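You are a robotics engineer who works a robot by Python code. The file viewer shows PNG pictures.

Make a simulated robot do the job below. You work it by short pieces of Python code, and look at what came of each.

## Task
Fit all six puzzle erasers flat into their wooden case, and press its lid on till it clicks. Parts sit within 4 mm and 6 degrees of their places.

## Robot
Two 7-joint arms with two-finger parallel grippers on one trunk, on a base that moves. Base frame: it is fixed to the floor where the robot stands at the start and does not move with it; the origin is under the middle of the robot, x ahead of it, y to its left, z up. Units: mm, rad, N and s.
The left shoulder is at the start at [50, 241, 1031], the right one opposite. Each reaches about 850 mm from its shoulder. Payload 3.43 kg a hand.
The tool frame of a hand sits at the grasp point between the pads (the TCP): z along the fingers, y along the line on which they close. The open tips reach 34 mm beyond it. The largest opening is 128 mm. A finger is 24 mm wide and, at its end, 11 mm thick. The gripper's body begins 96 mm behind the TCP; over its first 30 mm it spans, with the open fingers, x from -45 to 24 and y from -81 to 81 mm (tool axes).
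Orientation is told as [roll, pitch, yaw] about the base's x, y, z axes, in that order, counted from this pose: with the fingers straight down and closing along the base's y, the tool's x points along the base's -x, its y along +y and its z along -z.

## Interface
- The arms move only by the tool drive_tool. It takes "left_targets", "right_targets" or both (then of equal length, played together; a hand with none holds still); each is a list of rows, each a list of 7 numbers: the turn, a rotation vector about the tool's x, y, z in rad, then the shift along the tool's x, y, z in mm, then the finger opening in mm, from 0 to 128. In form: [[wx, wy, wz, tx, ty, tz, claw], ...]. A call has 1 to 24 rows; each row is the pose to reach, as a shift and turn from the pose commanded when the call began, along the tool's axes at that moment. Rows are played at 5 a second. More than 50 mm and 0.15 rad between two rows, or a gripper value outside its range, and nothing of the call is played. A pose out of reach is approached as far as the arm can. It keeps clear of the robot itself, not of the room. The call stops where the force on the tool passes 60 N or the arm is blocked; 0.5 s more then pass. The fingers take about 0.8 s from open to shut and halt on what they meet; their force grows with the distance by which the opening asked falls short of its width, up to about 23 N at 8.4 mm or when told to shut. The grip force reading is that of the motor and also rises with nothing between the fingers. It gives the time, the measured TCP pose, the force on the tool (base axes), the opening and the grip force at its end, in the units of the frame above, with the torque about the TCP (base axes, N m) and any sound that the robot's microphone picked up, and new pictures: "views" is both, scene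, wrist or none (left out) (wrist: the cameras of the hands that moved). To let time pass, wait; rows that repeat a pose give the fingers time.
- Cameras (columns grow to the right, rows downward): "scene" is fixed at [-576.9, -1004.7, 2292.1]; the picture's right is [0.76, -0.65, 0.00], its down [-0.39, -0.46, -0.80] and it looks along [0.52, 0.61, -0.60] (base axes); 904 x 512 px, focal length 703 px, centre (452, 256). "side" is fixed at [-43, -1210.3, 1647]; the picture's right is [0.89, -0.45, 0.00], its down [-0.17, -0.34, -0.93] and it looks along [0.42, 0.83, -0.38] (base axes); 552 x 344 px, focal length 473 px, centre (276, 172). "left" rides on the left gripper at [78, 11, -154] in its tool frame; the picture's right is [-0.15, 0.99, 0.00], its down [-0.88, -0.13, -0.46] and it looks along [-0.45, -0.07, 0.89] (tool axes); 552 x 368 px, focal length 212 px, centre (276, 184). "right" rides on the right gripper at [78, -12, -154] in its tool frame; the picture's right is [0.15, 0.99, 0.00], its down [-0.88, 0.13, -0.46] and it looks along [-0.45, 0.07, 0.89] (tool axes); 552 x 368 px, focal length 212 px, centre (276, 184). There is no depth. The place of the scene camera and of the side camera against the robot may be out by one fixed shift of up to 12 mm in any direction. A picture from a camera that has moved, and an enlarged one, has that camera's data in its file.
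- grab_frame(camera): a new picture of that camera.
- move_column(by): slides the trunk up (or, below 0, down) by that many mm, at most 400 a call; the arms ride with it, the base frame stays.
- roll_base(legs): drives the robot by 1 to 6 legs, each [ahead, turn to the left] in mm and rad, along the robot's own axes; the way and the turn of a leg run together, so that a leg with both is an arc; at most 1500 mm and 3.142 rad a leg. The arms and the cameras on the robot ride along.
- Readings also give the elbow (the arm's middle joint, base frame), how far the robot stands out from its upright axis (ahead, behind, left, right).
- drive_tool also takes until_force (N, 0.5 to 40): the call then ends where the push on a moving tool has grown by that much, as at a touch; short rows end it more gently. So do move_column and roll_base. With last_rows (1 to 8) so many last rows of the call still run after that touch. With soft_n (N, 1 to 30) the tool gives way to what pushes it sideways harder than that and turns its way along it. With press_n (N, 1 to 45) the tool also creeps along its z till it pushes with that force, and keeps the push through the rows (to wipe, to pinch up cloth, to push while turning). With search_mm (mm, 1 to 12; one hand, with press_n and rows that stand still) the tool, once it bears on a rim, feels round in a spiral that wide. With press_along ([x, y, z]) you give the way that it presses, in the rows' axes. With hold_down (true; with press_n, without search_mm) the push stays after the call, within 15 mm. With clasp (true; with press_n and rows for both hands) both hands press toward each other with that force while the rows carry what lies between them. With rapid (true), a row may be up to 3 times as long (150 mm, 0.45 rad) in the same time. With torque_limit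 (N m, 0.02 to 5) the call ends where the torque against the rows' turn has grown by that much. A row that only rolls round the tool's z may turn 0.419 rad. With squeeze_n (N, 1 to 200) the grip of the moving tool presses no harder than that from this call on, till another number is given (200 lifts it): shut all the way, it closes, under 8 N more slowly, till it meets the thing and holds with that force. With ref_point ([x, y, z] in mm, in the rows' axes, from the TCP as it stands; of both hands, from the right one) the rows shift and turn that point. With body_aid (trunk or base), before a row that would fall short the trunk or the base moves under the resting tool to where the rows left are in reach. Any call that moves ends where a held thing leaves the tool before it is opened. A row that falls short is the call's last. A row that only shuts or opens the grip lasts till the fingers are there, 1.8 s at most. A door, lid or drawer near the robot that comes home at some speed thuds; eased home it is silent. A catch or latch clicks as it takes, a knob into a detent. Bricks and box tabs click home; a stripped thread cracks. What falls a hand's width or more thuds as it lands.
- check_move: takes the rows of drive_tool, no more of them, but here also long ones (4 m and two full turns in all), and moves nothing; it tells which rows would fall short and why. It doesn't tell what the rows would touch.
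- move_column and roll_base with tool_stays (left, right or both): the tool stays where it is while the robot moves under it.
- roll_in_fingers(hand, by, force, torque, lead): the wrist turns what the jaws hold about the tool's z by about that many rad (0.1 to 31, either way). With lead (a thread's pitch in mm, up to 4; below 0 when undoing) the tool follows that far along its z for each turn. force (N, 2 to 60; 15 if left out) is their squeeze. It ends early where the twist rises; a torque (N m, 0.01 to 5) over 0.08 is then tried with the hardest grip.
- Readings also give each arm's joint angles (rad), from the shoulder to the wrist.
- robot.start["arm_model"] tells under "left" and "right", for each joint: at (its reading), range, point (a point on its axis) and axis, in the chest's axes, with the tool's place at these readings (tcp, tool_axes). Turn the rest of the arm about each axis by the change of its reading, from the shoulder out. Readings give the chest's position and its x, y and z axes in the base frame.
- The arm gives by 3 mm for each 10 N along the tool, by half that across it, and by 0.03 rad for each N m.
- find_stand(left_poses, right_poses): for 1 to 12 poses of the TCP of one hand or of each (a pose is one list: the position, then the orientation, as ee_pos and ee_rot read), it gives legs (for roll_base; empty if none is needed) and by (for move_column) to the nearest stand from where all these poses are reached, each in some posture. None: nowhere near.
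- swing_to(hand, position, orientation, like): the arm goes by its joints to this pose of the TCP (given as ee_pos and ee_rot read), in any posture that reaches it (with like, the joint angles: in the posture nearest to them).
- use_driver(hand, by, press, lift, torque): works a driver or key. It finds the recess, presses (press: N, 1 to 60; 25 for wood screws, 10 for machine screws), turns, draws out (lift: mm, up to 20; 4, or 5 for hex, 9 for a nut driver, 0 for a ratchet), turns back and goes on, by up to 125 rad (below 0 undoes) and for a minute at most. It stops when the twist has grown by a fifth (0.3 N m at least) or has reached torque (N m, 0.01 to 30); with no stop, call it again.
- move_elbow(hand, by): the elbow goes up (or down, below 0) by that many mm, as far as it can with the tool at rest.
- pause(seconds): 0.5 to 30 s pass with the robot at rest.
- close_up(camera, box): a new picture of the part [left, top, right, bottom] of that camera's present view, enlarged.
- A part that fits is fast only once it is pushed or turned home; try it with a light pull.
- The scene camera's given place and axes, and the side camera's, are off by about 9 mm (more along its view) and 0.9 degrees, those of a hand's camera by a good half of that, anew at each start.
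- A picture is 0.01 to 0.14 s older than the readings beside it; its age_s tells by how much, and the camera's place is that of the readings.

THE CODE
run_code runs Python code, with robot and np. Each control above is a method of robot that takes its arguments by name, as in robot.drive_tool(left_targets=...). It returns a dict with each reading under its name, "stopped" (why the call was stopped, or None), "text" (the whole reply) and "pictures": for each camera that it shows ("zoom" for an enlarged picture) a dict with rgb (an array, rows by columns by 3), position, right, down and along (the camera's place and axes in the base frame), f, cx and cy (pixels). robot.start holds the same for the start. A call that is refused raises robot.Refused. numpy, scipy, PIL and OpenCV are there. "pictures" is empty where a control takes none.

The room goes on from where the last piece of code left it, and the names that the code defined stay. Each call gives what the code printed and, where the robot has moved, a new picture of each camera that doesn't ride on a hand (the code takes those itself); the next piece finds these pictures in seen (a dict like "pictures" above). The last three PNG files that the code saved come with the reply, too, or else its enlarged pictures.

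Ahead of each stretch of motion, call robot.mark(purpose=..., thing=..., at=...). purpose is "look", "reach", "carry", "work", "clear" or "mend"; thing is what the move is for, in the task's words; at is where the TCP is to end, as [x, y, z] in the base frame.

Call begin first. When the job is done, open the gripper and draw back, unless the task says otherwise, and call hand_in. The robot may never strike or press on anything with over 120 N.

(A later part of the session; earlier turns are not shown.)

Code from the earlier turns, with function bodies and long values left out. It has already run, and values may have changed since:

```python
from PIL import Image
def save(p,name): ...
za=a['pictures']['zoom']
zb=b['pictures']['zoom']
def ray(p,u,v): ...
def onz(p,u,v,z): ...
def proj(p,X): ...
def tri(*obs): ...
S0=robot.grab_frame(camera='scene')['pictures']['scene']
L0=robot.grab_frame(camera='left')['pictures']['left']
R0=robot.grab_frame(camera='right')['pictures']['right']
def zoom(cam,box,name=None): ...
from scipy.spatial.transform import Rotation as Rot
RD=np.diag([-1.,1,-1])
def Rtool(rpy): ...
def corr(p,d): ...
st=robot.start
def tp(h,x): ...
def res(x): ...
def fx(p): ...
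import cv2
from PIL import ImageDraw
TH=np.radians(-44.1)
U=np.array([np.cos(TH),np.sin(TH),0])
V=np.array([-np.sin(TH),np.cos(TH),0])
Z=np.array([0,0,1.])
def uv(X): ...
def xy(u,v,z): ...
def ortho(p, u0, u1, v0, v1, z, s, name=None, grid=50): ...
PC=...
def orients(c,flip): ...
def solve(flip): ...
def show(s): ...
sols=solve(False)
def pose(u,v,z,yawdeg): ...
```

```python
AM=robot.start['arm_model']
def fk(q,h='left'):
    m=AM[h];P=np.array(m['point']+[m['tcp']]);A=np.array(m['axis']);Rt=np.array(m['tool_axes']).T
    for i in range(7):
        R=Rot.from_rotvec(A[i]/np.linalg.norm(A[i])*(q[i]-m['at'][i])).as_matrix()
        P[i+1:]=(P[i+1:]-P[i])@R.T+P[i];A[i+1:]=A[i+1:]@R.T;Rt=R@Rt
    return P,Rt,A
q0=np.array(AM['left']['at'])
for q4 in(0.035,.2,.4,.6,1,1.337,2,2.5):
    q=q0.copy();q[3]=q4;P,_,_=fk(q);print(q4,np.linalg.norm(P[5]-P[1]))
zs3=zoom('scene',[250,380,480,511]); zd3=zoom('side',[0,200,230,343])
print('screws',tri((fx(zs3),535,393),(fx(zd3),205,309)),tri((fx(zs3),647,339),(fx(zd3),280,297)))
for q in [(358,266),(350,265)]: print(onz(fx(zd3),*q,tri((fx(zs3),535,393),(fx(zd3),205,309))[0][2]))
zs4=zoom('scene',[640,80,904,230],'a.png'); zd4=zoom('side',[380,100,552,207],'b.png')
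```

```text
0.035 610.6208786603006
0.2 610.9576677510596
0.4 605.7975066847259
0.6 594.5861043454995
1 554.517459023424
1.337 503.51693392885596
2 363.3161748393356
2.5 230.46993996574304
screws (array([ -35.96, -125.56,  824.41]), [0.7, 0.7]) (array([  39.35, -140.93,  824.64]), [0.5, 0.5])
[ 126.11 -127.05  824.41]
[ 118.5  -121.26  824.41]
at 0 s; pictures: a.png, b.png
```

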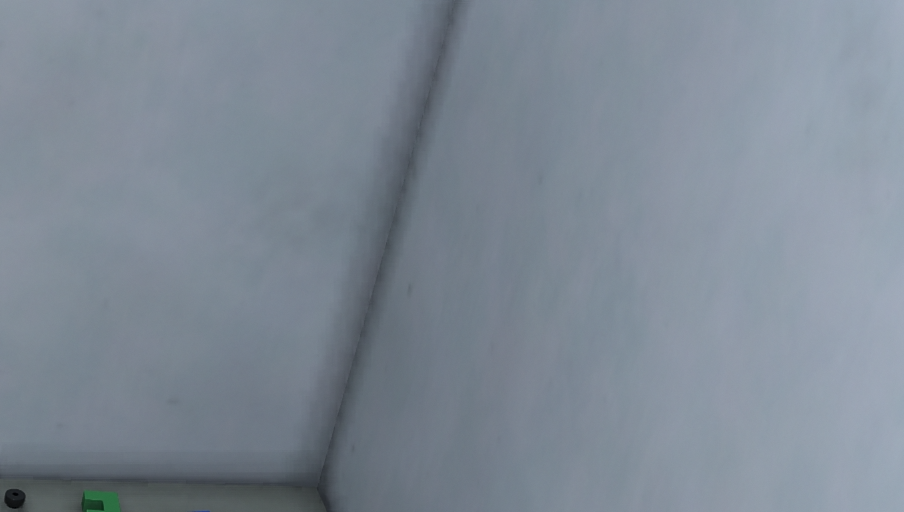

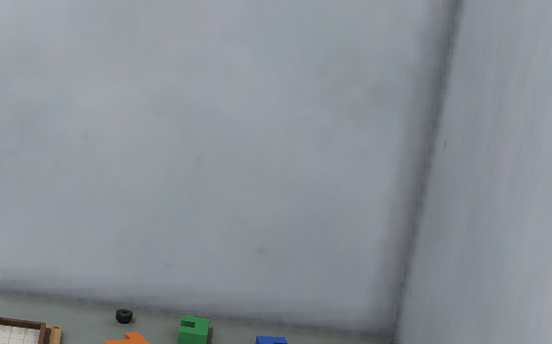

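```python
def vline(obs):
    A=[];b=[]
    for p,u,v in obs:
        o,d=ray(p,u,v);n=np.array([-d[1],d[0]]);n/=np.linalg.norm(n);A.append(n);b.append(n@o[:2])
    return np.linalg.lstsq(np.array(A),np.array(b),rcond=None)[0]
c=vline([(fx(zs4),322,470),(fx(zs4),455,0),(fx(zd4),396,330),(fx(zd4),460,0)]);print('corner',uv([*c,0]))
LIM=np.array(AM['left']['range'])
def ik(p,R,q,it=60,k=0.05):
    q=np.array(q,float)
    for _ in range(it):
        P,Rt,A=fk(q)
        e=np.r_[(p-P[7])/300,Rot.from_matrix(R@Rt.T).as_rotvec()]
        J=np.r_[np.cross(A,P[7]-P[:7]).T/300,A.T]
        Ji=J.T@np.linalg.inv(J@J.T+1e-3*np.eye(6))
        g=np.exp(-(q-LIM[:,0])*4)-np.exp(-(LIM[:,1]-q)*4)
        dq=Ji@e+(np.eye(7)-Ji@J)@g*k
        dq*=min(1,0.4/np.abs(dq).max()); q=np.clip(q+dq,LIM[:,0],LIM[:,1])
    return q,np.linalg.norm(e),P
def Rz(deg): return Rot.from_euler('z',deg,degrees=True).as_matrix()
job=[('P',720,775,825,2),('P>',690,861,838,0),('O',862,940,825,-64),('O>',690,888,838,90),('Y',820,845,825,-82),('Y>',744,870,838,90),('R',920,842,825,93),('R>',726,933,838,0),('R2',920,850,825,3),('R2>',735,933,838,-90),('G',946,1010,825,85),('G>',703,933,838,180),('B',1035,988,825,5),('B>',708,906,843,90),('L',1047,880,840,0),('L>',708,897,850,90)]
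def test(h,su,sv,zc,verbose=False):
    C=np.array([su,sv,zc])-Rz(h)@np.array([50,241,0]);q=q0.copy();worst=9;ev=0
    for n,u,v,z,yaw in job:
        p=Rz(-h)@(np.array([u,v,z])-C);qq=q.copy();qq[6]=0
        P,Rt,_=fk(qq)
        q,e,P=ik(p,Rz(yaw-h)@RD,np.r_[q[:6],np.clip(np.radians(yaw+15),-2.9,2.9)],it=40,k=.3)
        m=np.minimum(q-LIM[:,0],LIM[:,1]-q);el=Rz(h)@P[3]+C
        worst=min(worst,m.min()-10*e);ev=max(ev,el[1])
        if verbose: print(n,q,'e%.3f'%e,'m%.2f j%d'%(m.min(),m.argmin()+1),el.round())
    return C,worst,ev
for a in [(-25,545,695,1220),(-35,560,680,1200),(-45,590,640,1200)]: print(a,test(*a,True))
```

```text
corner [1200.92 1115.3     0.  ]
P [ 0.91  1.81 -1.79  2.43  0.94 -0.93  1.29] e0.000 m0.08 j4 [ 632.  992. 1250.]
P> [ 0.62  2.09 -1.71  2.38  1.03 -0.59  0.98] e0.000 m0.13 j4 [ 588.  983. 1329.]
O [ 0.61  1.81 -1.38  1.71  1.72 -0.8  -0.82] e0.000 m0.75 j2 [ 648.  984. 1268.]
O> [ 0.6   2.13 -1.73  2.31  1.13 -0.51  2.41] e0.000 m0.20 j4 [ 584.  979. 1340.]
Y [ 0.66  1.8  -1.4   2.05  1.38 -0.84 -0.66] e0.000 m0.46 j4 [ 648.  985. 1264.]
Y> [ 0.64  2.02 -1.58  2.24  1.28 -0.66  2.36] e0.000 m0.28 j4 [ 604.  986. 1314.]
R [ 0.71  1.57 -1.23  1.7   1.5  -1.06  2.21] e0.000 m0.80 j7 [ 692.  969. 1210.]
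R> [ 0.42  2.11 -1.58  2.12  1.53 -0.42  0.48] e0.000 m0.39 j4 [ 609.  971. 1349.]
R2 [ 0.47  1.58 -1.    1.69  1.52 -1.04  0.61] e0.000 m0.83 j4 [ 690.  970. 1213.]
R2> [ 0.3   2.1  -1.48  2.1   1.6  -0.37 -1.11] e0.000 m0.41 j4 [ 627.  964. 1353.]
G [ 0.42  1.59 -1.04  1.15  1.87 -1.02  1.4 ] e0.000 m0.98 j2 [ 689.  970. 1212.]
G> [-0.24  2.17 -1.3   2.17  2.58  0.02  2.72] e0.000 m0.28 j5 [ 696.  919. 1374.]
B [-1.15  2.    0.28  0.74  2.6  -0.98 -0.27] e0.475 m0.00 j1 [ 781.  894. 1257.]
B> [-0.47  2.25 -1.12  2.24  2.14  0.13  1.71] e0.000 m0.27 j4 [ 733.  886. 1378.]
L [-1.15  2.12  0.25  1.02  2.44 -0.88 -0.02] e0.177 m0.00 j1 [ 800.  865. 1270.]
L> [-0.48  2.29 -1.1   2.28  2.16  0.14  1.72] e0.000 m0.24 j4 [ 736.  876. 1385.]
(-25, 545, 695, 1220) (array([ 397.83,  497.71, 1220.  ]), np.float64(-4.75024049676894), np.float64(991.907871050265))
P [ 0.87  2.05 -1.84  2.49  0.95 -0.81  1.3 ] e0.000 m0.02 j4 [ 641.  970. 1275.]
P> [ 0.45  2.25 -1.8   2.41  0.94 -0.34  1.12] e0.000 m0.10 j4 [ 636.  935. 1360.]
O [ 0.45  2.02 -1.48  1.75  2.02 -0.6  -0.99] e0.000 m0.55 j2 [ 686.  944. 1305.]
O> [ 0.5   2.29 -1.86  2.34  1.15 -0.3   2.42] e0.000 m0.18 j4 [ 622.  937. 1363.]
Y [ 0.5   2.03 -1.44  2.1   1.52 -0.62 -0.69] e0.000 m0.41 j4 [ 679.  947. 1306.]
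Y> [ 0.47  2.21 -1.64  2.27  1.38 -0.41  2.34] e0.000 m0.24 j4 [ 646.  938. 1350.]
R [ 0.46  1.83 -1.19  1.77  1.71 -0.84  2.17] e0.000 m0.73 j2 [ 717.  941. 1260.]
R> [ 0.34  2.24 -1.75  2.14  1.9  -0.21  0.16] e0.000 m0.32 j2 [ 655.  925. 1366.]
R2 [ 0.25  1.87 -1.06  1.75  1.8  -0.76  0.54] e0.000 m0.70 j2 [ 726.  932. 1275.]
R2> [ 0.33  2.23 -1.72  2.12  1.94 -0.23 -1.43] e0.000 m0.33 j2 [ 658.  925. 1365.]
G [ 0.74  1.79 -1.57  1.2   2.12 -0.91  1.31] e0.000 m0.74 j5 [ 709.  950. 1236.]
G> [ 0.17  2.24 -1.75  2.18  2.54 -0.05  2.68] e0.000 m0.32 j7 [ 680.  909. 1373.]
B [ 0.22  1.44 -0.55  0.75  1.73 -1.25 -0.1 ] e0.000 m0.71 j4 [ 758.  915. 1153.]
B> [ 0.    2.25 -1.6   2.26  2.04  0.03  1.7 ] e0.000 m0.25 j4 [ 705.  889. 1379.]
L [ 0.16  1.42 -0.35  1.1   1.52 -1.33  0.19] e0.000 m0.68 j6 [ 757.  915. 1149.]
L> [-0.06  2.28 -1.56  2.3   1.97  0.05  1.79] e0.000 m0.21 j4 [ 712.  877. 1386.]
(-35, 560, 680, 1200) (array([ 380.81,  511.26, 1200.  ]), np.float64(0.015705398053852064), np.float64(970.4922626045404))
P [ 0.61  2.21 -1.96  2.49  0.66 -0.48  1.54] e0.000 m0.02 j4 [ 699.  898. 1334.]
P> [ 0.53  2.35 -2.16  2.35  0.61 -0.14  1.35] e0.000 m0.17 j4 [ 673.  884. 1373.]
O [-0.36  2.08 -1.48  1.72  0.7   0.44  0.64] e0.000 m0.48 j2 [ 823.  803. 1326.]
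O> [-0.23  2.12 -1.85  2.26  1.75  0.48  2.  ] e0.000 m0.25 j4 [ 804.  815. 1342.]
Y [ 0.26  2.17 -1.64  2.1   1.85 -0.21 -0.97] e0.000 m0.39 j2 [ 749.  859. 1353.]
Y> [ 0.23  2.25 -1.87  2.23  1.77  0.01  1.97] e0.000 m0.28 j4 [ 737.  852. 1374.]
R [ 0.54  2.04 -1.55  1.8   1.94 -0.6   1.98] e0.000 m0.53 j2 [ 748.  887. 1304.]
R> [ 0.63  2.37 -2.16  2.07  2.23 -0.22 -0.3 ] e0.000 m0.20 j2 [ 658.  895. 1364.]
R2 [ 0.48  2.04 -1.54  1.78  2.01 -0.57  0.35] e0.000 m0.53 j2 [ 753.  882. 1309.]
R2> [ 0.63  2.36 -2.14  2.05  2.21 -0.24 -1.84] e0.000 m0.20 j2 [ 660.  895. 1363.]
G [ 1.15  2.   -2.04  1.16  2.18 -0.91  1.17] e0.000 m0.52 j3 [ 720.  920. 1237.]
G> [ 0.59  2.37 -2.22  2.1   2.47 -0.14  2.57] e0.000 m0.20 j2 [ 661.  891. 1369.]
B [ 0.93  1.68 -1.91  0.76  2.43 -1.02 -0.32] e0.000 m0.43 j5 [ 798.  871. 1204.]
B> [ 0.53  2.37 -2.15  2.19  2.08 -0.1   1.44] e0.000 m0.20 j2 [ 670.  883. 1376.]
L [ 0.62  1.77 -1.39  1.17  2.09 -0.97  0.04] e0.000 m0.77 j5 [ 793.  873. 1236.]
L> [ 0.48  2.38 -2.12  2.23  2.07 -0.09  1.47] e0.000 m0.19 j2 [ 674.  876. 1384.]
(-45, 590, 640, 1200) (array([ 384.23,  504.94, 1200.  ]), np.float64(0.01899369674602796), np.float64(920.0850077103701))
at 0 s; pictures: none, as the robot has not moved
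```

```python
def ik(p,R,q,it=60,k=0.05,h='right'):
    q=np.array(q,float)
    for _ in range(it):
        P,Rt,A=fk(q,h)
        e=np.r_[(p-P[7])/300,Rot.from_matrix(R@Rt.T).as_rotvec()]
        J=np.r_[np.cross(A,P[7]-P[:7]).T/300,A.T]
        Ji=J.T@np.linalg.inv(J@J.T+1e-3*np.eye(6))
        g=np.exp(-(q-LIM[:,0])*4)-np.exp(-(LIM[:,1]-q)*4)
        dq=Ji@e+(np.eye(7)-Ji@J)@g*k
        dq*=min(1,0.4/np.abs(dq).max()); q=np.clip(q+dq,LIM[:,0],LIM[:,1])
    return q,np.linalg.norm(e),P
qr0=np.array(AM['right']['at'])
job=[('P',720,775,825,2),('P>',690,861,838,0),('P',720,775,825,182),('Ph',720,775,900,182),('P>',690,861,838,180),('O',862,940,825,116),('O>',690,888,838,270),('O',862,940,825,-64),('Y',820,845,825,98),('Y>',744,870,838,270),('R',920,842,825,93),('R>',726,933,838,0),('R2',920,850,825,183),('R2>',735,933,838,90),('G',946,1010,825,85),('G>',703,933,838,180),('B',1035,988,825,5),('B>',708,906,843,90),('L',1047,880,840,0),('L>',708,897,850,90)]
def test(h,cu,cv,zc):
    C=np.array([cu,cv,zc]);q=qr0.copy()
    for n,u,v,z,yaw in job:
        p=Rz(-h)@(np.array([u,v,z])-C)
        q,e,P=ik(p,RD@Rz(0),np.r_[q[:6],qr0[6]],it=40,k=.0)
        qq=q.copy();qq[6]-=np.radians(yaw-h)
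        m=np.minimum(qq-LIM[:,0],LIM[:,1]-qq);el=Rz(h)@P[3]+C
        print(n,yaw,qq,'e%.3f'%e,'m%.2f j%d'%(m.min(),m.argmin()+1),el.round())
test(90,425,500,1150)
```

```text
P 2 [ 1.29  1.4  -1.67  2.44 -1.89  1.37 -0.53] e0.000 m0.08 j4 [ 968.  619. 1128.]
P> 0 [ 1.36  1.13 -1.6   2.17 -1.77  1.44 -0.52] e0.000 m0.35 j4 [ 938.  697. 1117.]
P 182 [ 1.28  1.4  -1.66  2.44 -1.9   1.37 -3.67] e0.000 m-0.67 j7 [ 968.  619. 1127.]
Ph 182 [ 1.45  1.44 -1.51  2.5  -1.63  1.55 -3.69] e0.000 m-0.69 j7 [ 971.  609. 1144.]
P> 180 [ 1.35  1.13 -1.59  2.17 -1.77  1.44 -3.66] e0.000 m-0.66 j7 [ 938.  696. 1117.]
O 116 [ 1.35  1.26 -1.58  1.64 -1.65  1.36 -3.21] e0.000 m-0.20 j7 [ 955.  661. 1125.]
O> 270 [ 1.38  1.08 -1.6   2.06 -1.75  1.44 -5.28] e0.000 m-2.28 j7 [ 929.  711. 1117.]
O -64 [ 1.37  1.26 -1.6   1.64 -1.65  1.36 -0.06] e0.000 m0.65 j6 [ 955.  662. 1126.]
Y 98 [ 1.34  1.48 -1.64  2.08 -1.74  1.32 -2.66] e0.000 m0.34 j7 [ 973.  598. 1137.]
Y> 270 [ 1.37  1.26 -1.61  2.1  -1.74  1.41 -5.42] e0.000 m-2.42 j7 [ 955.  662. 1127.]
R 93 [ 1.34  1.6  -1.64  1.86 -1.65  1.29 -2.93] e0.000 m0.07 j7 [ 977.  559. 1146.]
R> 0 [ 1.38  1.07 -1.58  1.87 -1.71  1.43 -0.76] e0.000 m0.58 j6 [ 928.  714. 1118.]
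R2 183 [ 1.33  1.58 -1.61  1.83 -1.65  1.29 -4.5 ] e0.000 m-1.50 j7 [ 976.  567. 1145.]
R2> 90 [ 1.37  1.09 -1.57  1.86 -1.71  1.43 -2.36] e0.000 m0.57 j6 [ 931.  709. 1118.]
G 85 [ 1.37  1.06 -1.56  1.07 -1.58  1.38 -2.91] e0.136 m0.09 j7 [ 927.  715. 1117.]
G> 180 [ 1.4   1.01 -1.6   1.88 -1.71  1.43 -3.83] e0.000 m-0.83 j7 [ 919.  728. 1119.]
B 5 [ 1.34  1.07 -1.5   0.78 -1.55  1.4  -1.52] e0.437 m0.61 j6 [ 929.  711. 1113.]
B> 90 [ 1.36  1.09 -1.55  1.99 -1.73  1.46 -2.23] e0.000 m0.52 j4 [ 931.  708. 1116.]
L 0 [ 1.31  1.48 -1.53  1.3  -1.53  1.36 -1.43] e0.325 m0.65 j6 [ 973.  595. 1139.]
L> 90 [ 1.35  1.11 -1.52  2.03 -1.73  1.48 -2.21] e0.000 m0.48 j4 [ 935.  702. 1116.]
at 0 s; pictures: none, as the robot has not moved
```

```python
def brief(r):
    global ST
    ST=r
    R=Rtool(r['right_ee_rot'])
    print('t',r['time_s'],'stop',r['stopped'],'| uvz',uv(r['right_ee_pos']),'rpy',np.degrees(np.array(r['right_ee_rot'])-[0,0,TH]),'| F',uv(r['right_ft_force']),'T',uv(r['right_torque']),'open',r['right_opening'],'g',r['right_grasp_force'])
    print('  q',np.array(r['right_joint angles']),'elbow',uv(r['right_elbow']),'chest',uv(r['chest position']))
    for l in r['text'].split('\n'):
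        if not l.startswith(('left_','right_','time_s','trunk','robot x','stands','chest')): print('  >',l)
robot.mark(purpose='reach',thing='puzzle erasers',at=list(xy(581,970,1132)))
brief(robot.move_column(by=100))
r=robot.roll_base(legs=[[448,0],[203,0.801]]);brief(r);print(r['text'])
print(uv([*r['robot x, y, heading'][:2],0]),np.degrees(r['robot x, y, heading'][2]-TH),uv(r['left_ee_pos']))
R1=robot.grab_frame(camera='right')['pictures']['right'];R1['cam']='right'
Image.fromarray(R1['rgb']).resize((1104,736),Image.LANCZOS).save('a.png')
```

```text
t 1.8 stop None | uvz [ 467.98  199.93 1130.8 ] rpy [ 0.   -0.06 44.04] | F [ 0.22  0.21 -0.2 ] T [0.04 0.05 0.02] open 127.9 g 0.1
  q [ 1.95  0.56 -1.37  1.41 -1.29  2.01 -2.19] elbow [ 489.64  -68.58 1235.2 ] chest [  -0.44   -1.12 1129.5 ]
t 6.6 stop None | uvz [ 587.99  965.28 1131.9 ] rpy [ 0.   -0.17 89.31] | F [ 0.57 -0.01  0.5 ] T [ 0.01 -0.01  0.  ] open 127.9 g 0.1
  q [ 1.95  0.56 -1.37  1.42 -1.29  2.01 -2.19] elbow [ 794.68  787.92 1234.4 ] chest [ 401.08  492.84 1130.6 ]
time_s: 6.6
left_ee_pos: [800.5, 581.0, 1160.1]
left_ee_rot: [-0.001, 0.0, 0.793]
left_ft_force: [0.0, -1.0, -0.3]
left_torque: [-0.01, -0.01, 0.02]
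left_opening: 128.0
left_grasp_force: 0.1
left_joint angles: [2.093, 0.648, -1.52, 1.333, 1.92, -2.012, 0.778]
left_elbow: [530.5, 558.7, 1260.5]
right_ee_pos: [1094.0, 284.0, 1131.9]
right_ee_rot: [0.0, -0.003, 0.789]
right_ft_force: [0.4, -0.4, 0.5]
right_torque: [0.0, -0.01, 0.0]
right_opening: 127.9
right_grasp_force: 0.1
right_joint angles: [1.95, 0.562, -1.367, 1.415, -1.292, 2.011, -2.19]
right_elbow: [1119.0, 12.8, 1234.4]
trunk travel left (down, up): [-302.0, 99.0]
robot x, y, heading: [629.0, 78.7, 0.793]
stands out: [527.0, 280.0, 475.0, 459.0]
chest position: [631.0, 74.8, 1130.6]
chest axes: [[0.7039, 0.7103, 0.0004], [-0.7103, 0.7039, 0.0003], [-0.0001, -0.0005, 1.0]]
[396.93 494.25   0.  ] 89.53555315387429 [ 170.53  974.31 1160.1 ]
at 7 s; pictures: scene, side, a.png
```

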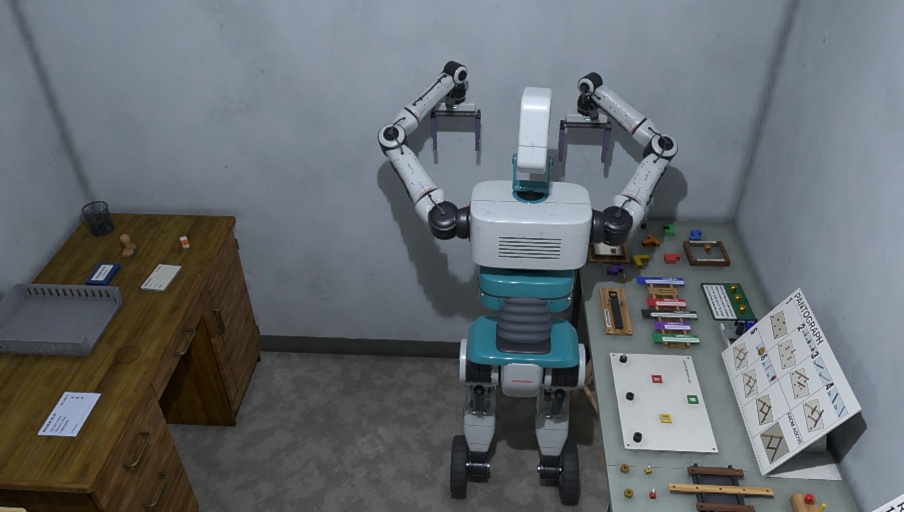

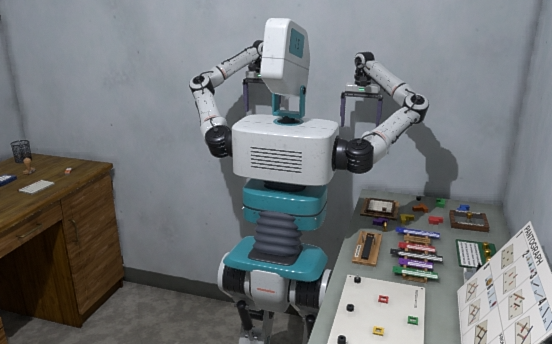

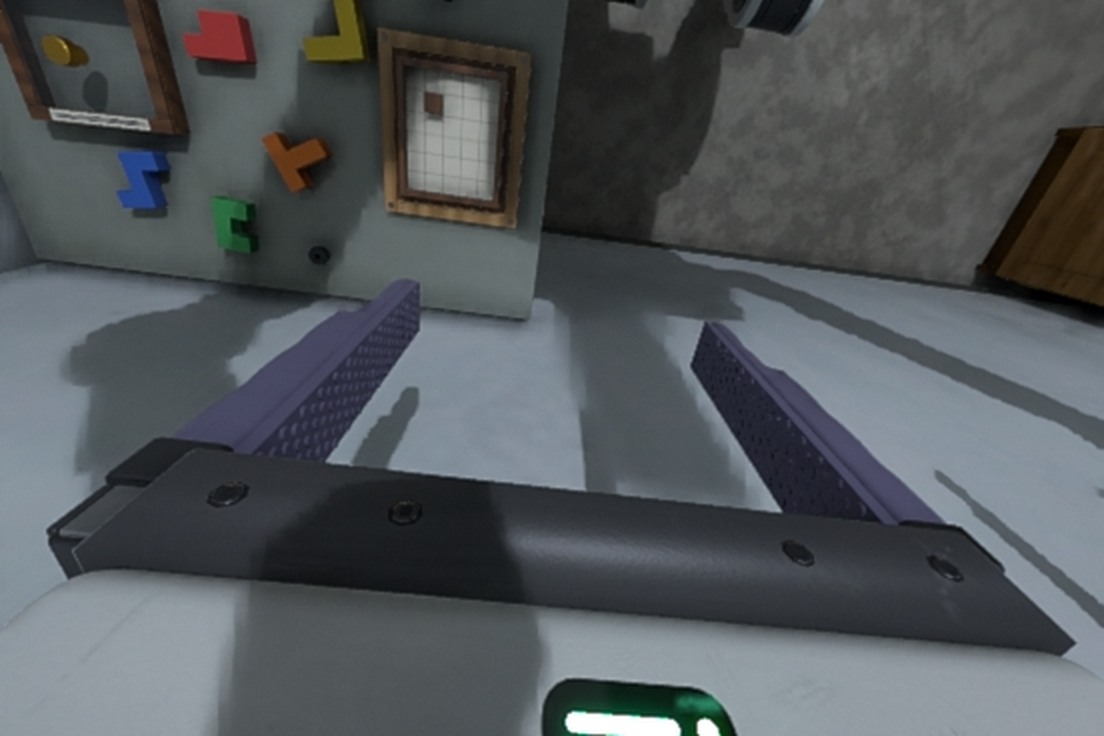

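```python
import time
SN={}
def snap(name,k=4,rows=3):
    t=time.time()
    g=robot.grab_frame(camera='right');p=dict(g['pictures']['right'])
    big=np.zeros((368*rows,552*k,3),np.uint8);info=[]
    for j in range(rows):
        for i in range(k):
            z=robot.close_up(camera='right',box=[552*i/k,368*j/k,552*(i+1)/k,368*(j+1)/k])['pictures']['zoom']
            big[368*j:368*(j+1),552*i:552*(i+1)]=z['rgb'];info.append((z['f'],z['cx']+552*i,z['cy']+368*j))
    info=np.array(info);p.update(rgb=big,f=info[:,0].mean(),cx=info[:,1].mean(),cy=info[:,2].mean(),cam='right')
    s=g if 'right_ee_pos' in g else ST
    p['tcp']=np.array(s['right_ee_pos']);p['R']=Rtool(s['right_ee_rot']);p['open']=s['right_opening']
    SN[name]=p;print('snap',name,'%.1fs'%(time.time()-t),info.mean(0),np.ptp(info,axis=0),'right_ee_pos' in g)
    return p
p=snap('v0');save(p,'a.png')
with np.printoptions(precision=4): print(p['R'].T@(p['position']-p['tcp']),[p['R'].T@p[k] for k in('right','down','along')])
```

```text
snap v0 5.9s [ 849. 1104.  736.] [0. 0. 0.] False
[  76.2339  -12.1689 -153.7294] [array([ 0.1462,  0.9892, -0.0007]), array([-0.882,  0.13 , -0.453]), array([-0.4479,  0.0669,  0.8915])]
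at 7 s; pictures: none, as the robot has not moved
```

```python
with np.printoptions(precision=4):
    R_=Rtool(st['right_ee_rot']);print(R_.T@(R0['position']-st['right_ee_pos']),[R_.T@R0[k] for k in('right','down','along')])
    g=robot.grab_frame(camera='right');print(g['text'],g.keys(),{k:v for k,v in g['pictures']['right'].items() if k!='rgb'})
    print({k:v for k,v in R1.items() if k!='rgb'})
ortho(p,590,1150,780,1130,795,2,'a.png')
Image.fromarray(p['rgb'][40:480,720:1100]).resize((760,880),Image.LANCZOS).save('b.png')
```

```text
[  77.3361  -11.1775 -152.7774] [array([ 0.1454,  0.9894, -0.0018]), array([-0.8801,  0.1286, -0.4568]), array([-0.4517,  0.0681,  0.8896])]
taken dict_keys(['stopped', 'text', 'taken', 'pictures']) {'position': array([1048.6,  221. , 1285.4]), 'right': array([-0.805 ,  0.5932,  0.0003]), 'down': array([0.5282, 0.7166, 0.4556]), 'along': array([ 0.27  ,  0.3669, -0.8902]), 'f': 212.3, 'cx': 276.0, 'cy': 184.0, 'age_s': 0.032}
{'position': array([1048.6,  221. , 1285.4]), 'right': array([-0.805 ,  0.5932,  0.0003]), 'down': array([0.5282, 0.7166, 0.4556]), 'along': array([ 0.27  ,  0.3669, -0.8902]), 'f': 212.3, 'cx': 276.0, 'cy': 184.0, 'age_s': 0.032, 'cam': 'right'}
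at 7 s; pictures: a.png, b.png
```

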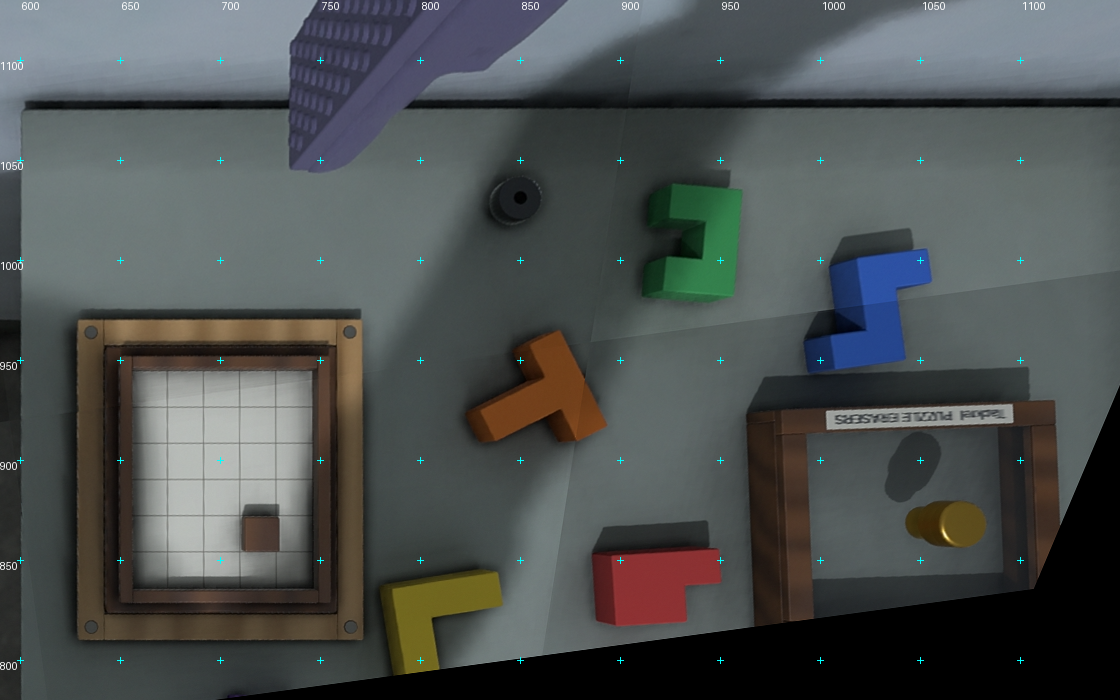

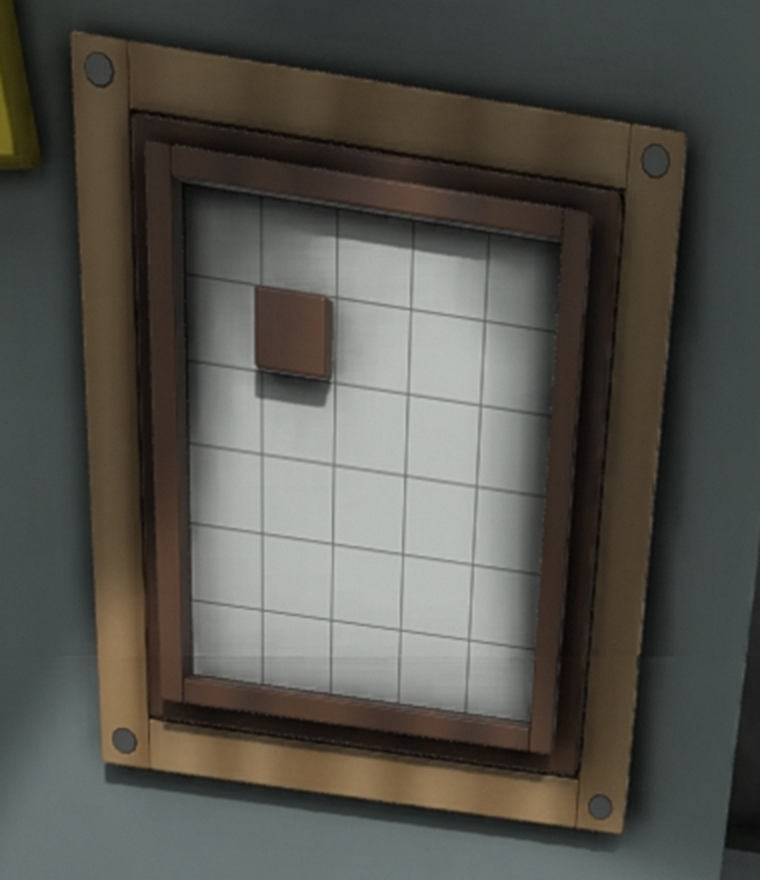

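```python
MT=np.array([U,V,Z])   # base -> table frame
CMD={'p':MT@np.array(ST['right_ee_pos']),'R':Rz(89.42)@RD,'o':128.}
def yaw_of(R): return np.degrees(np.arctan2(-R[1,0],-R[0,0]))
CMD['yaw']=89.42
HIST=[]
def rows_for(poses):
    rows=[];prev=np.zeros(3)
    for u,v,z,yaw,o in poses:
        rows.append([0,0,-np.radians(yaw-CMD['yaw'])]+list(CMD['R'].T@(np.array([u,v,z])-CMD['p']))+[float(np.clip(o,0,128))])
    return [[float(x) for x in r] for r in rows]
def path(wps,step=35,dyaw=8.2,smooth=True,nmin=1):
    W=np.array([list(CMD['p'])+[CMD['yaw'],CMD['o']]]+[list(w) for w in wps],float)
    if smooth and len(W)>2:   # round the corners
        Q=[W[0]]
        for i in range(1,len(W)-1):
            la=np.linalg.norm(W[i,:3]-W[i-1,:3]);lb=np.linalg.norm(W[i+1,:3]-W[i,:3])
            a=W[i]+(W[i-1]-W[i])*min(.35,20/max(la,1e-6));b=W[i]+(W[i+1]-W[i])*min(.35,20/max(lb,1e-6))
            Q+=[(1-t)**2*a+2*t*(1-t)*W[i]+t*t*b for t in np.linspace(0,1,7)]
        W=np.array(Q+[W[-1]])
    d=np.maximum(np.linalg.norm(np.diff(W[:,:3],axis=0),axis=1)/step,np.abs(np.diff(W[:,3]))/dyaw)+1e-6
    s=np.r_[0,np.cumsum(d)];n=max(nmin,int(np.ceil(s[-1])))
    t=np.linspace(0,s[-1],n+1)[1:]
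    return np.stack([np.interp(t,s,W[:,k]) for k in range(5)],1)
def play(poses,**kw):
    r=robot.drive_tool(right_targets=rows_for(poses),**kw)
    u,v,z,yaw,o=poses[-1]
    CMD.update(p=np.array([u,v,z],float),yaw=float(yaw),R=Rz(yaw)@RD,o=float(o))
    brief(r);print('  cmd',CMD['p'],round(CMD['yaw'],2),'meas-cmd',uv(r['right_ee_pos'])-CMD['p'],len(poses),'rows')
    HIST.append((dict(CMD),r));return r
def go(*wps,step=35,nmin=1,**kw): return play(path(wps,step=step,nmin=nmin),**kw)
def chk(*wps,step=35): print(robot.check_move(right_targets=rows_for(path(wps,step=step)))['text'])
chk((680,865,950,45,128),(716,770,870,2,52),(716,770,825,2,52))
robot.mark(purpose='reach',thing='purple eraser',at=list(xy(716,770,825)))
go((680,865,950,45,128))
p=snap('v1');Image.fromarray(p['rgb']).resize((1104,552),Image.LANCZOS).save('a.png')
ortho(p,590,1150,730,1130,795,2,'b.png')
```

```text
every row is in reach
t 8.5 stop None | uvz [679.02 862.86 950.  ] rpy [ 0.11  0.   44.67] | F [0.5 0.2 0.4] T [-0.01 -0.02  0.02] open 127.9 g 0.0
  q [ 1.89  1.14 -1.74  2.14 -1.4   1.6  -1.37] elbow [ 915.47  679.94 1174.2 ] chest [ 402.5  493.1 1131.3]
  > right joints allow a turn about the tool's z of: [4.363, -1.571]
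  cmd [680. 865. 950.] 45.0 meas-cmd [-0.98 -2.14  0.  ] 7 rows
snap v1 8.3s [ 849. 1104.  736.] [0. 0. 0.] False
at 8 s; pictures: scene, side, a.png, b.png
```

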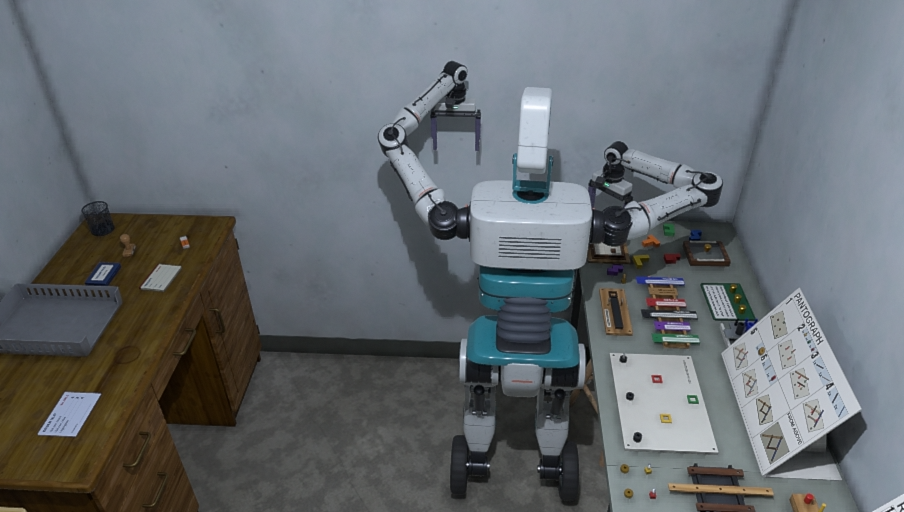

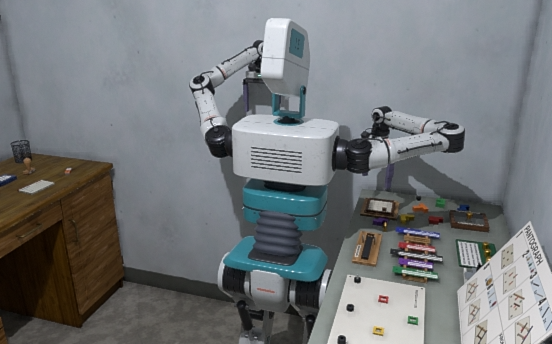

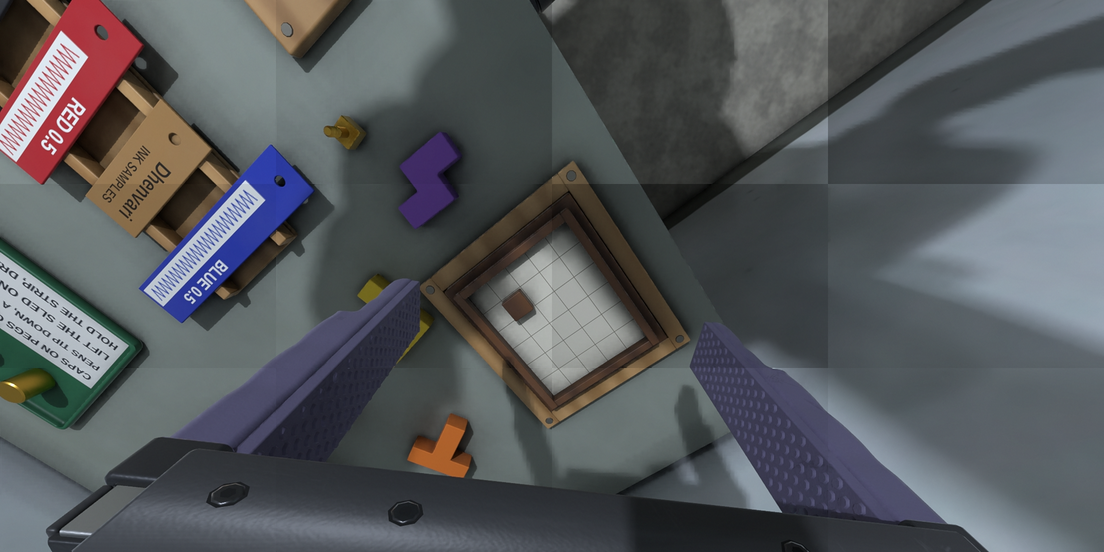

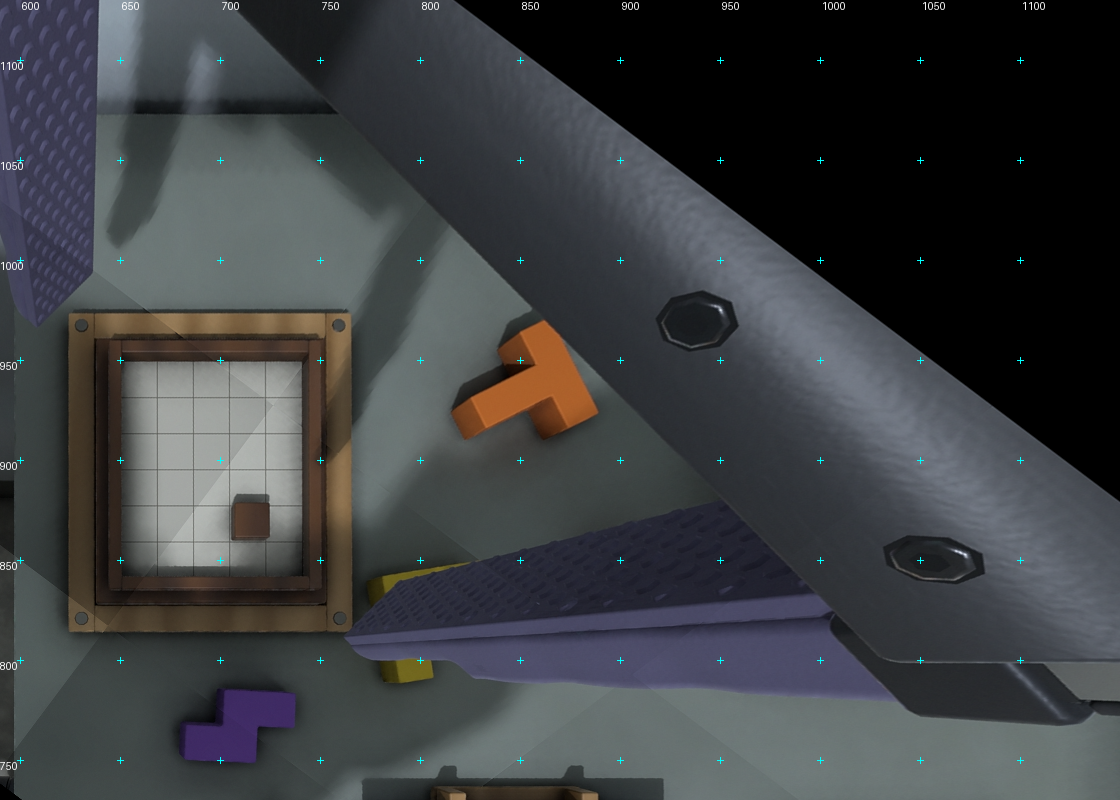

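```python
go((711,772,875,1,66))
p=snap('v2');Image.fromarray(p['rgb']).resize((1104,552),Image.LANCZOS).save('a.png')
def crop(p,box,s=4,pts=(),lines=(),gain=1.0):
    x0,y0,x1,y1=[int(b) for b in box]
    I=Image.fromarray(np.clip(p['rgb']*gain,0,255).astype(np.uint8)).crop((x0,y0,x1,y1)).resize((int((x1-x0)*s),int((y1-y0)*s)),Image.BICUBIC);d=ImageDraw.Draw(I)
    for q in pts:
        x,y=(q[0]-x0)*s,(q[1]-y0)*s;d.ellipse([x-2,y-2,x+2,y+2],outline='red')
    for a,b in lines: d.line([(a[0]-x0)*s,(a[1]-y0)*s,(b[0]-x0)*s,(b[1]-y0)*s],fill='cyan')
    return I
def hcat(ims,name):
    W=sum(i.width for i in ims);H=max(i.height for i in ims);O=Image.new('RGB',(W,H));x=0
    for i in ims:O.paste(i,(x,0));x+=i.width
    O.save(name)
for nm,fn in(('v1','b.png'),('v2','c.png')):
    p=SN[nm];ims=[]
    for sg in(-1,1):
        pts=[proj(p,p['tcp']+p['R']@np.array([x,sg*(p['open']/2+t),34])) for x in(-12,12) for t in(0,11)]
        c=np.mean(pts,0).round();print(nm,c-65,np.array(pts));ims.append(crop(p,[c[0]-65,c[1]-65,c[0]+65,c[1]+85],4,pts,gain=1.7))
    hcat(ims,fn)
with np.printoptions(precision=4):
  for p in SN.values():print(p['R'].T@(p['position']-p['tcp']),[p['R'].T@p[k] for k in('right','down','along')])
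```

```text
t 10.0 stop None | uvz [709.92 772.21 874.  ] rpy [ 0.29 -0.11  0.9 ] | F [-0.5  -0.06 -0.4 ] T [-0.01  0.    0.01] open 66.3 g 0.0
  q [ 1.74  1.46 -1.83  2.47 -1.64  1.5  -0.59] elbow [ 949.76  589.8  1134.2 ] chest [ 402.64  492.95 1131.3 ]
  > right joints allow a turn about the tool's z of: [3.491, -2.269]
  cmd [711. 772. 875.] 1.0 meas-cmd [-1.08  0.21 -1.  ] 6 rows
snap v2 7.4s [ 849. 1104.  736.] [0. 0. 0.] False
v1 [741. 560.] [[830.19 677.08]
 [783.4  670.78]
 [830.44 580.15]
 [781.   573.13]]
v1 [1321.  641.] [[1350.11  747.02]
 [1392.85  752.77]
 [1378.39  658.03]
 [1423.32  664.42]]
v2 [877. 583.] [[962.27 698.16]
 [916.56 692.17]
 [969.44 603.65]
 [921.19 596.98]]
v2 [1199.  626.] [[1231.23  733.38]
 [1274.79  739.09]
 [1252.9   642.84]
 [1298.75  649.17]]
[  76.2339  -12.1689 -153.7294] [array([ 0.1462,  0.9892, -0.0007]), array([-0.882,  0.13 , -0.453]), array([-0.4479,  0.0669,  0.8915])]
[  76.4182  -11.131  -152.7226] [array([ 0.1475,  0.9891, -0.0001]), array([-0.8806,  0.1313, -0.4551]), array([-0.4501,  0.0673,  0.8904])]
[  77.3301  -11.3718 -152.7137] [array([0.1436, 0.9897, 0.0008]), array([-0.881 ,  0.1282, -0.4555]), array([-0.4509,  0.0647,  0.8902])]
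at 10 s; pictures: scene, side, a.png, b.png, c.png
```

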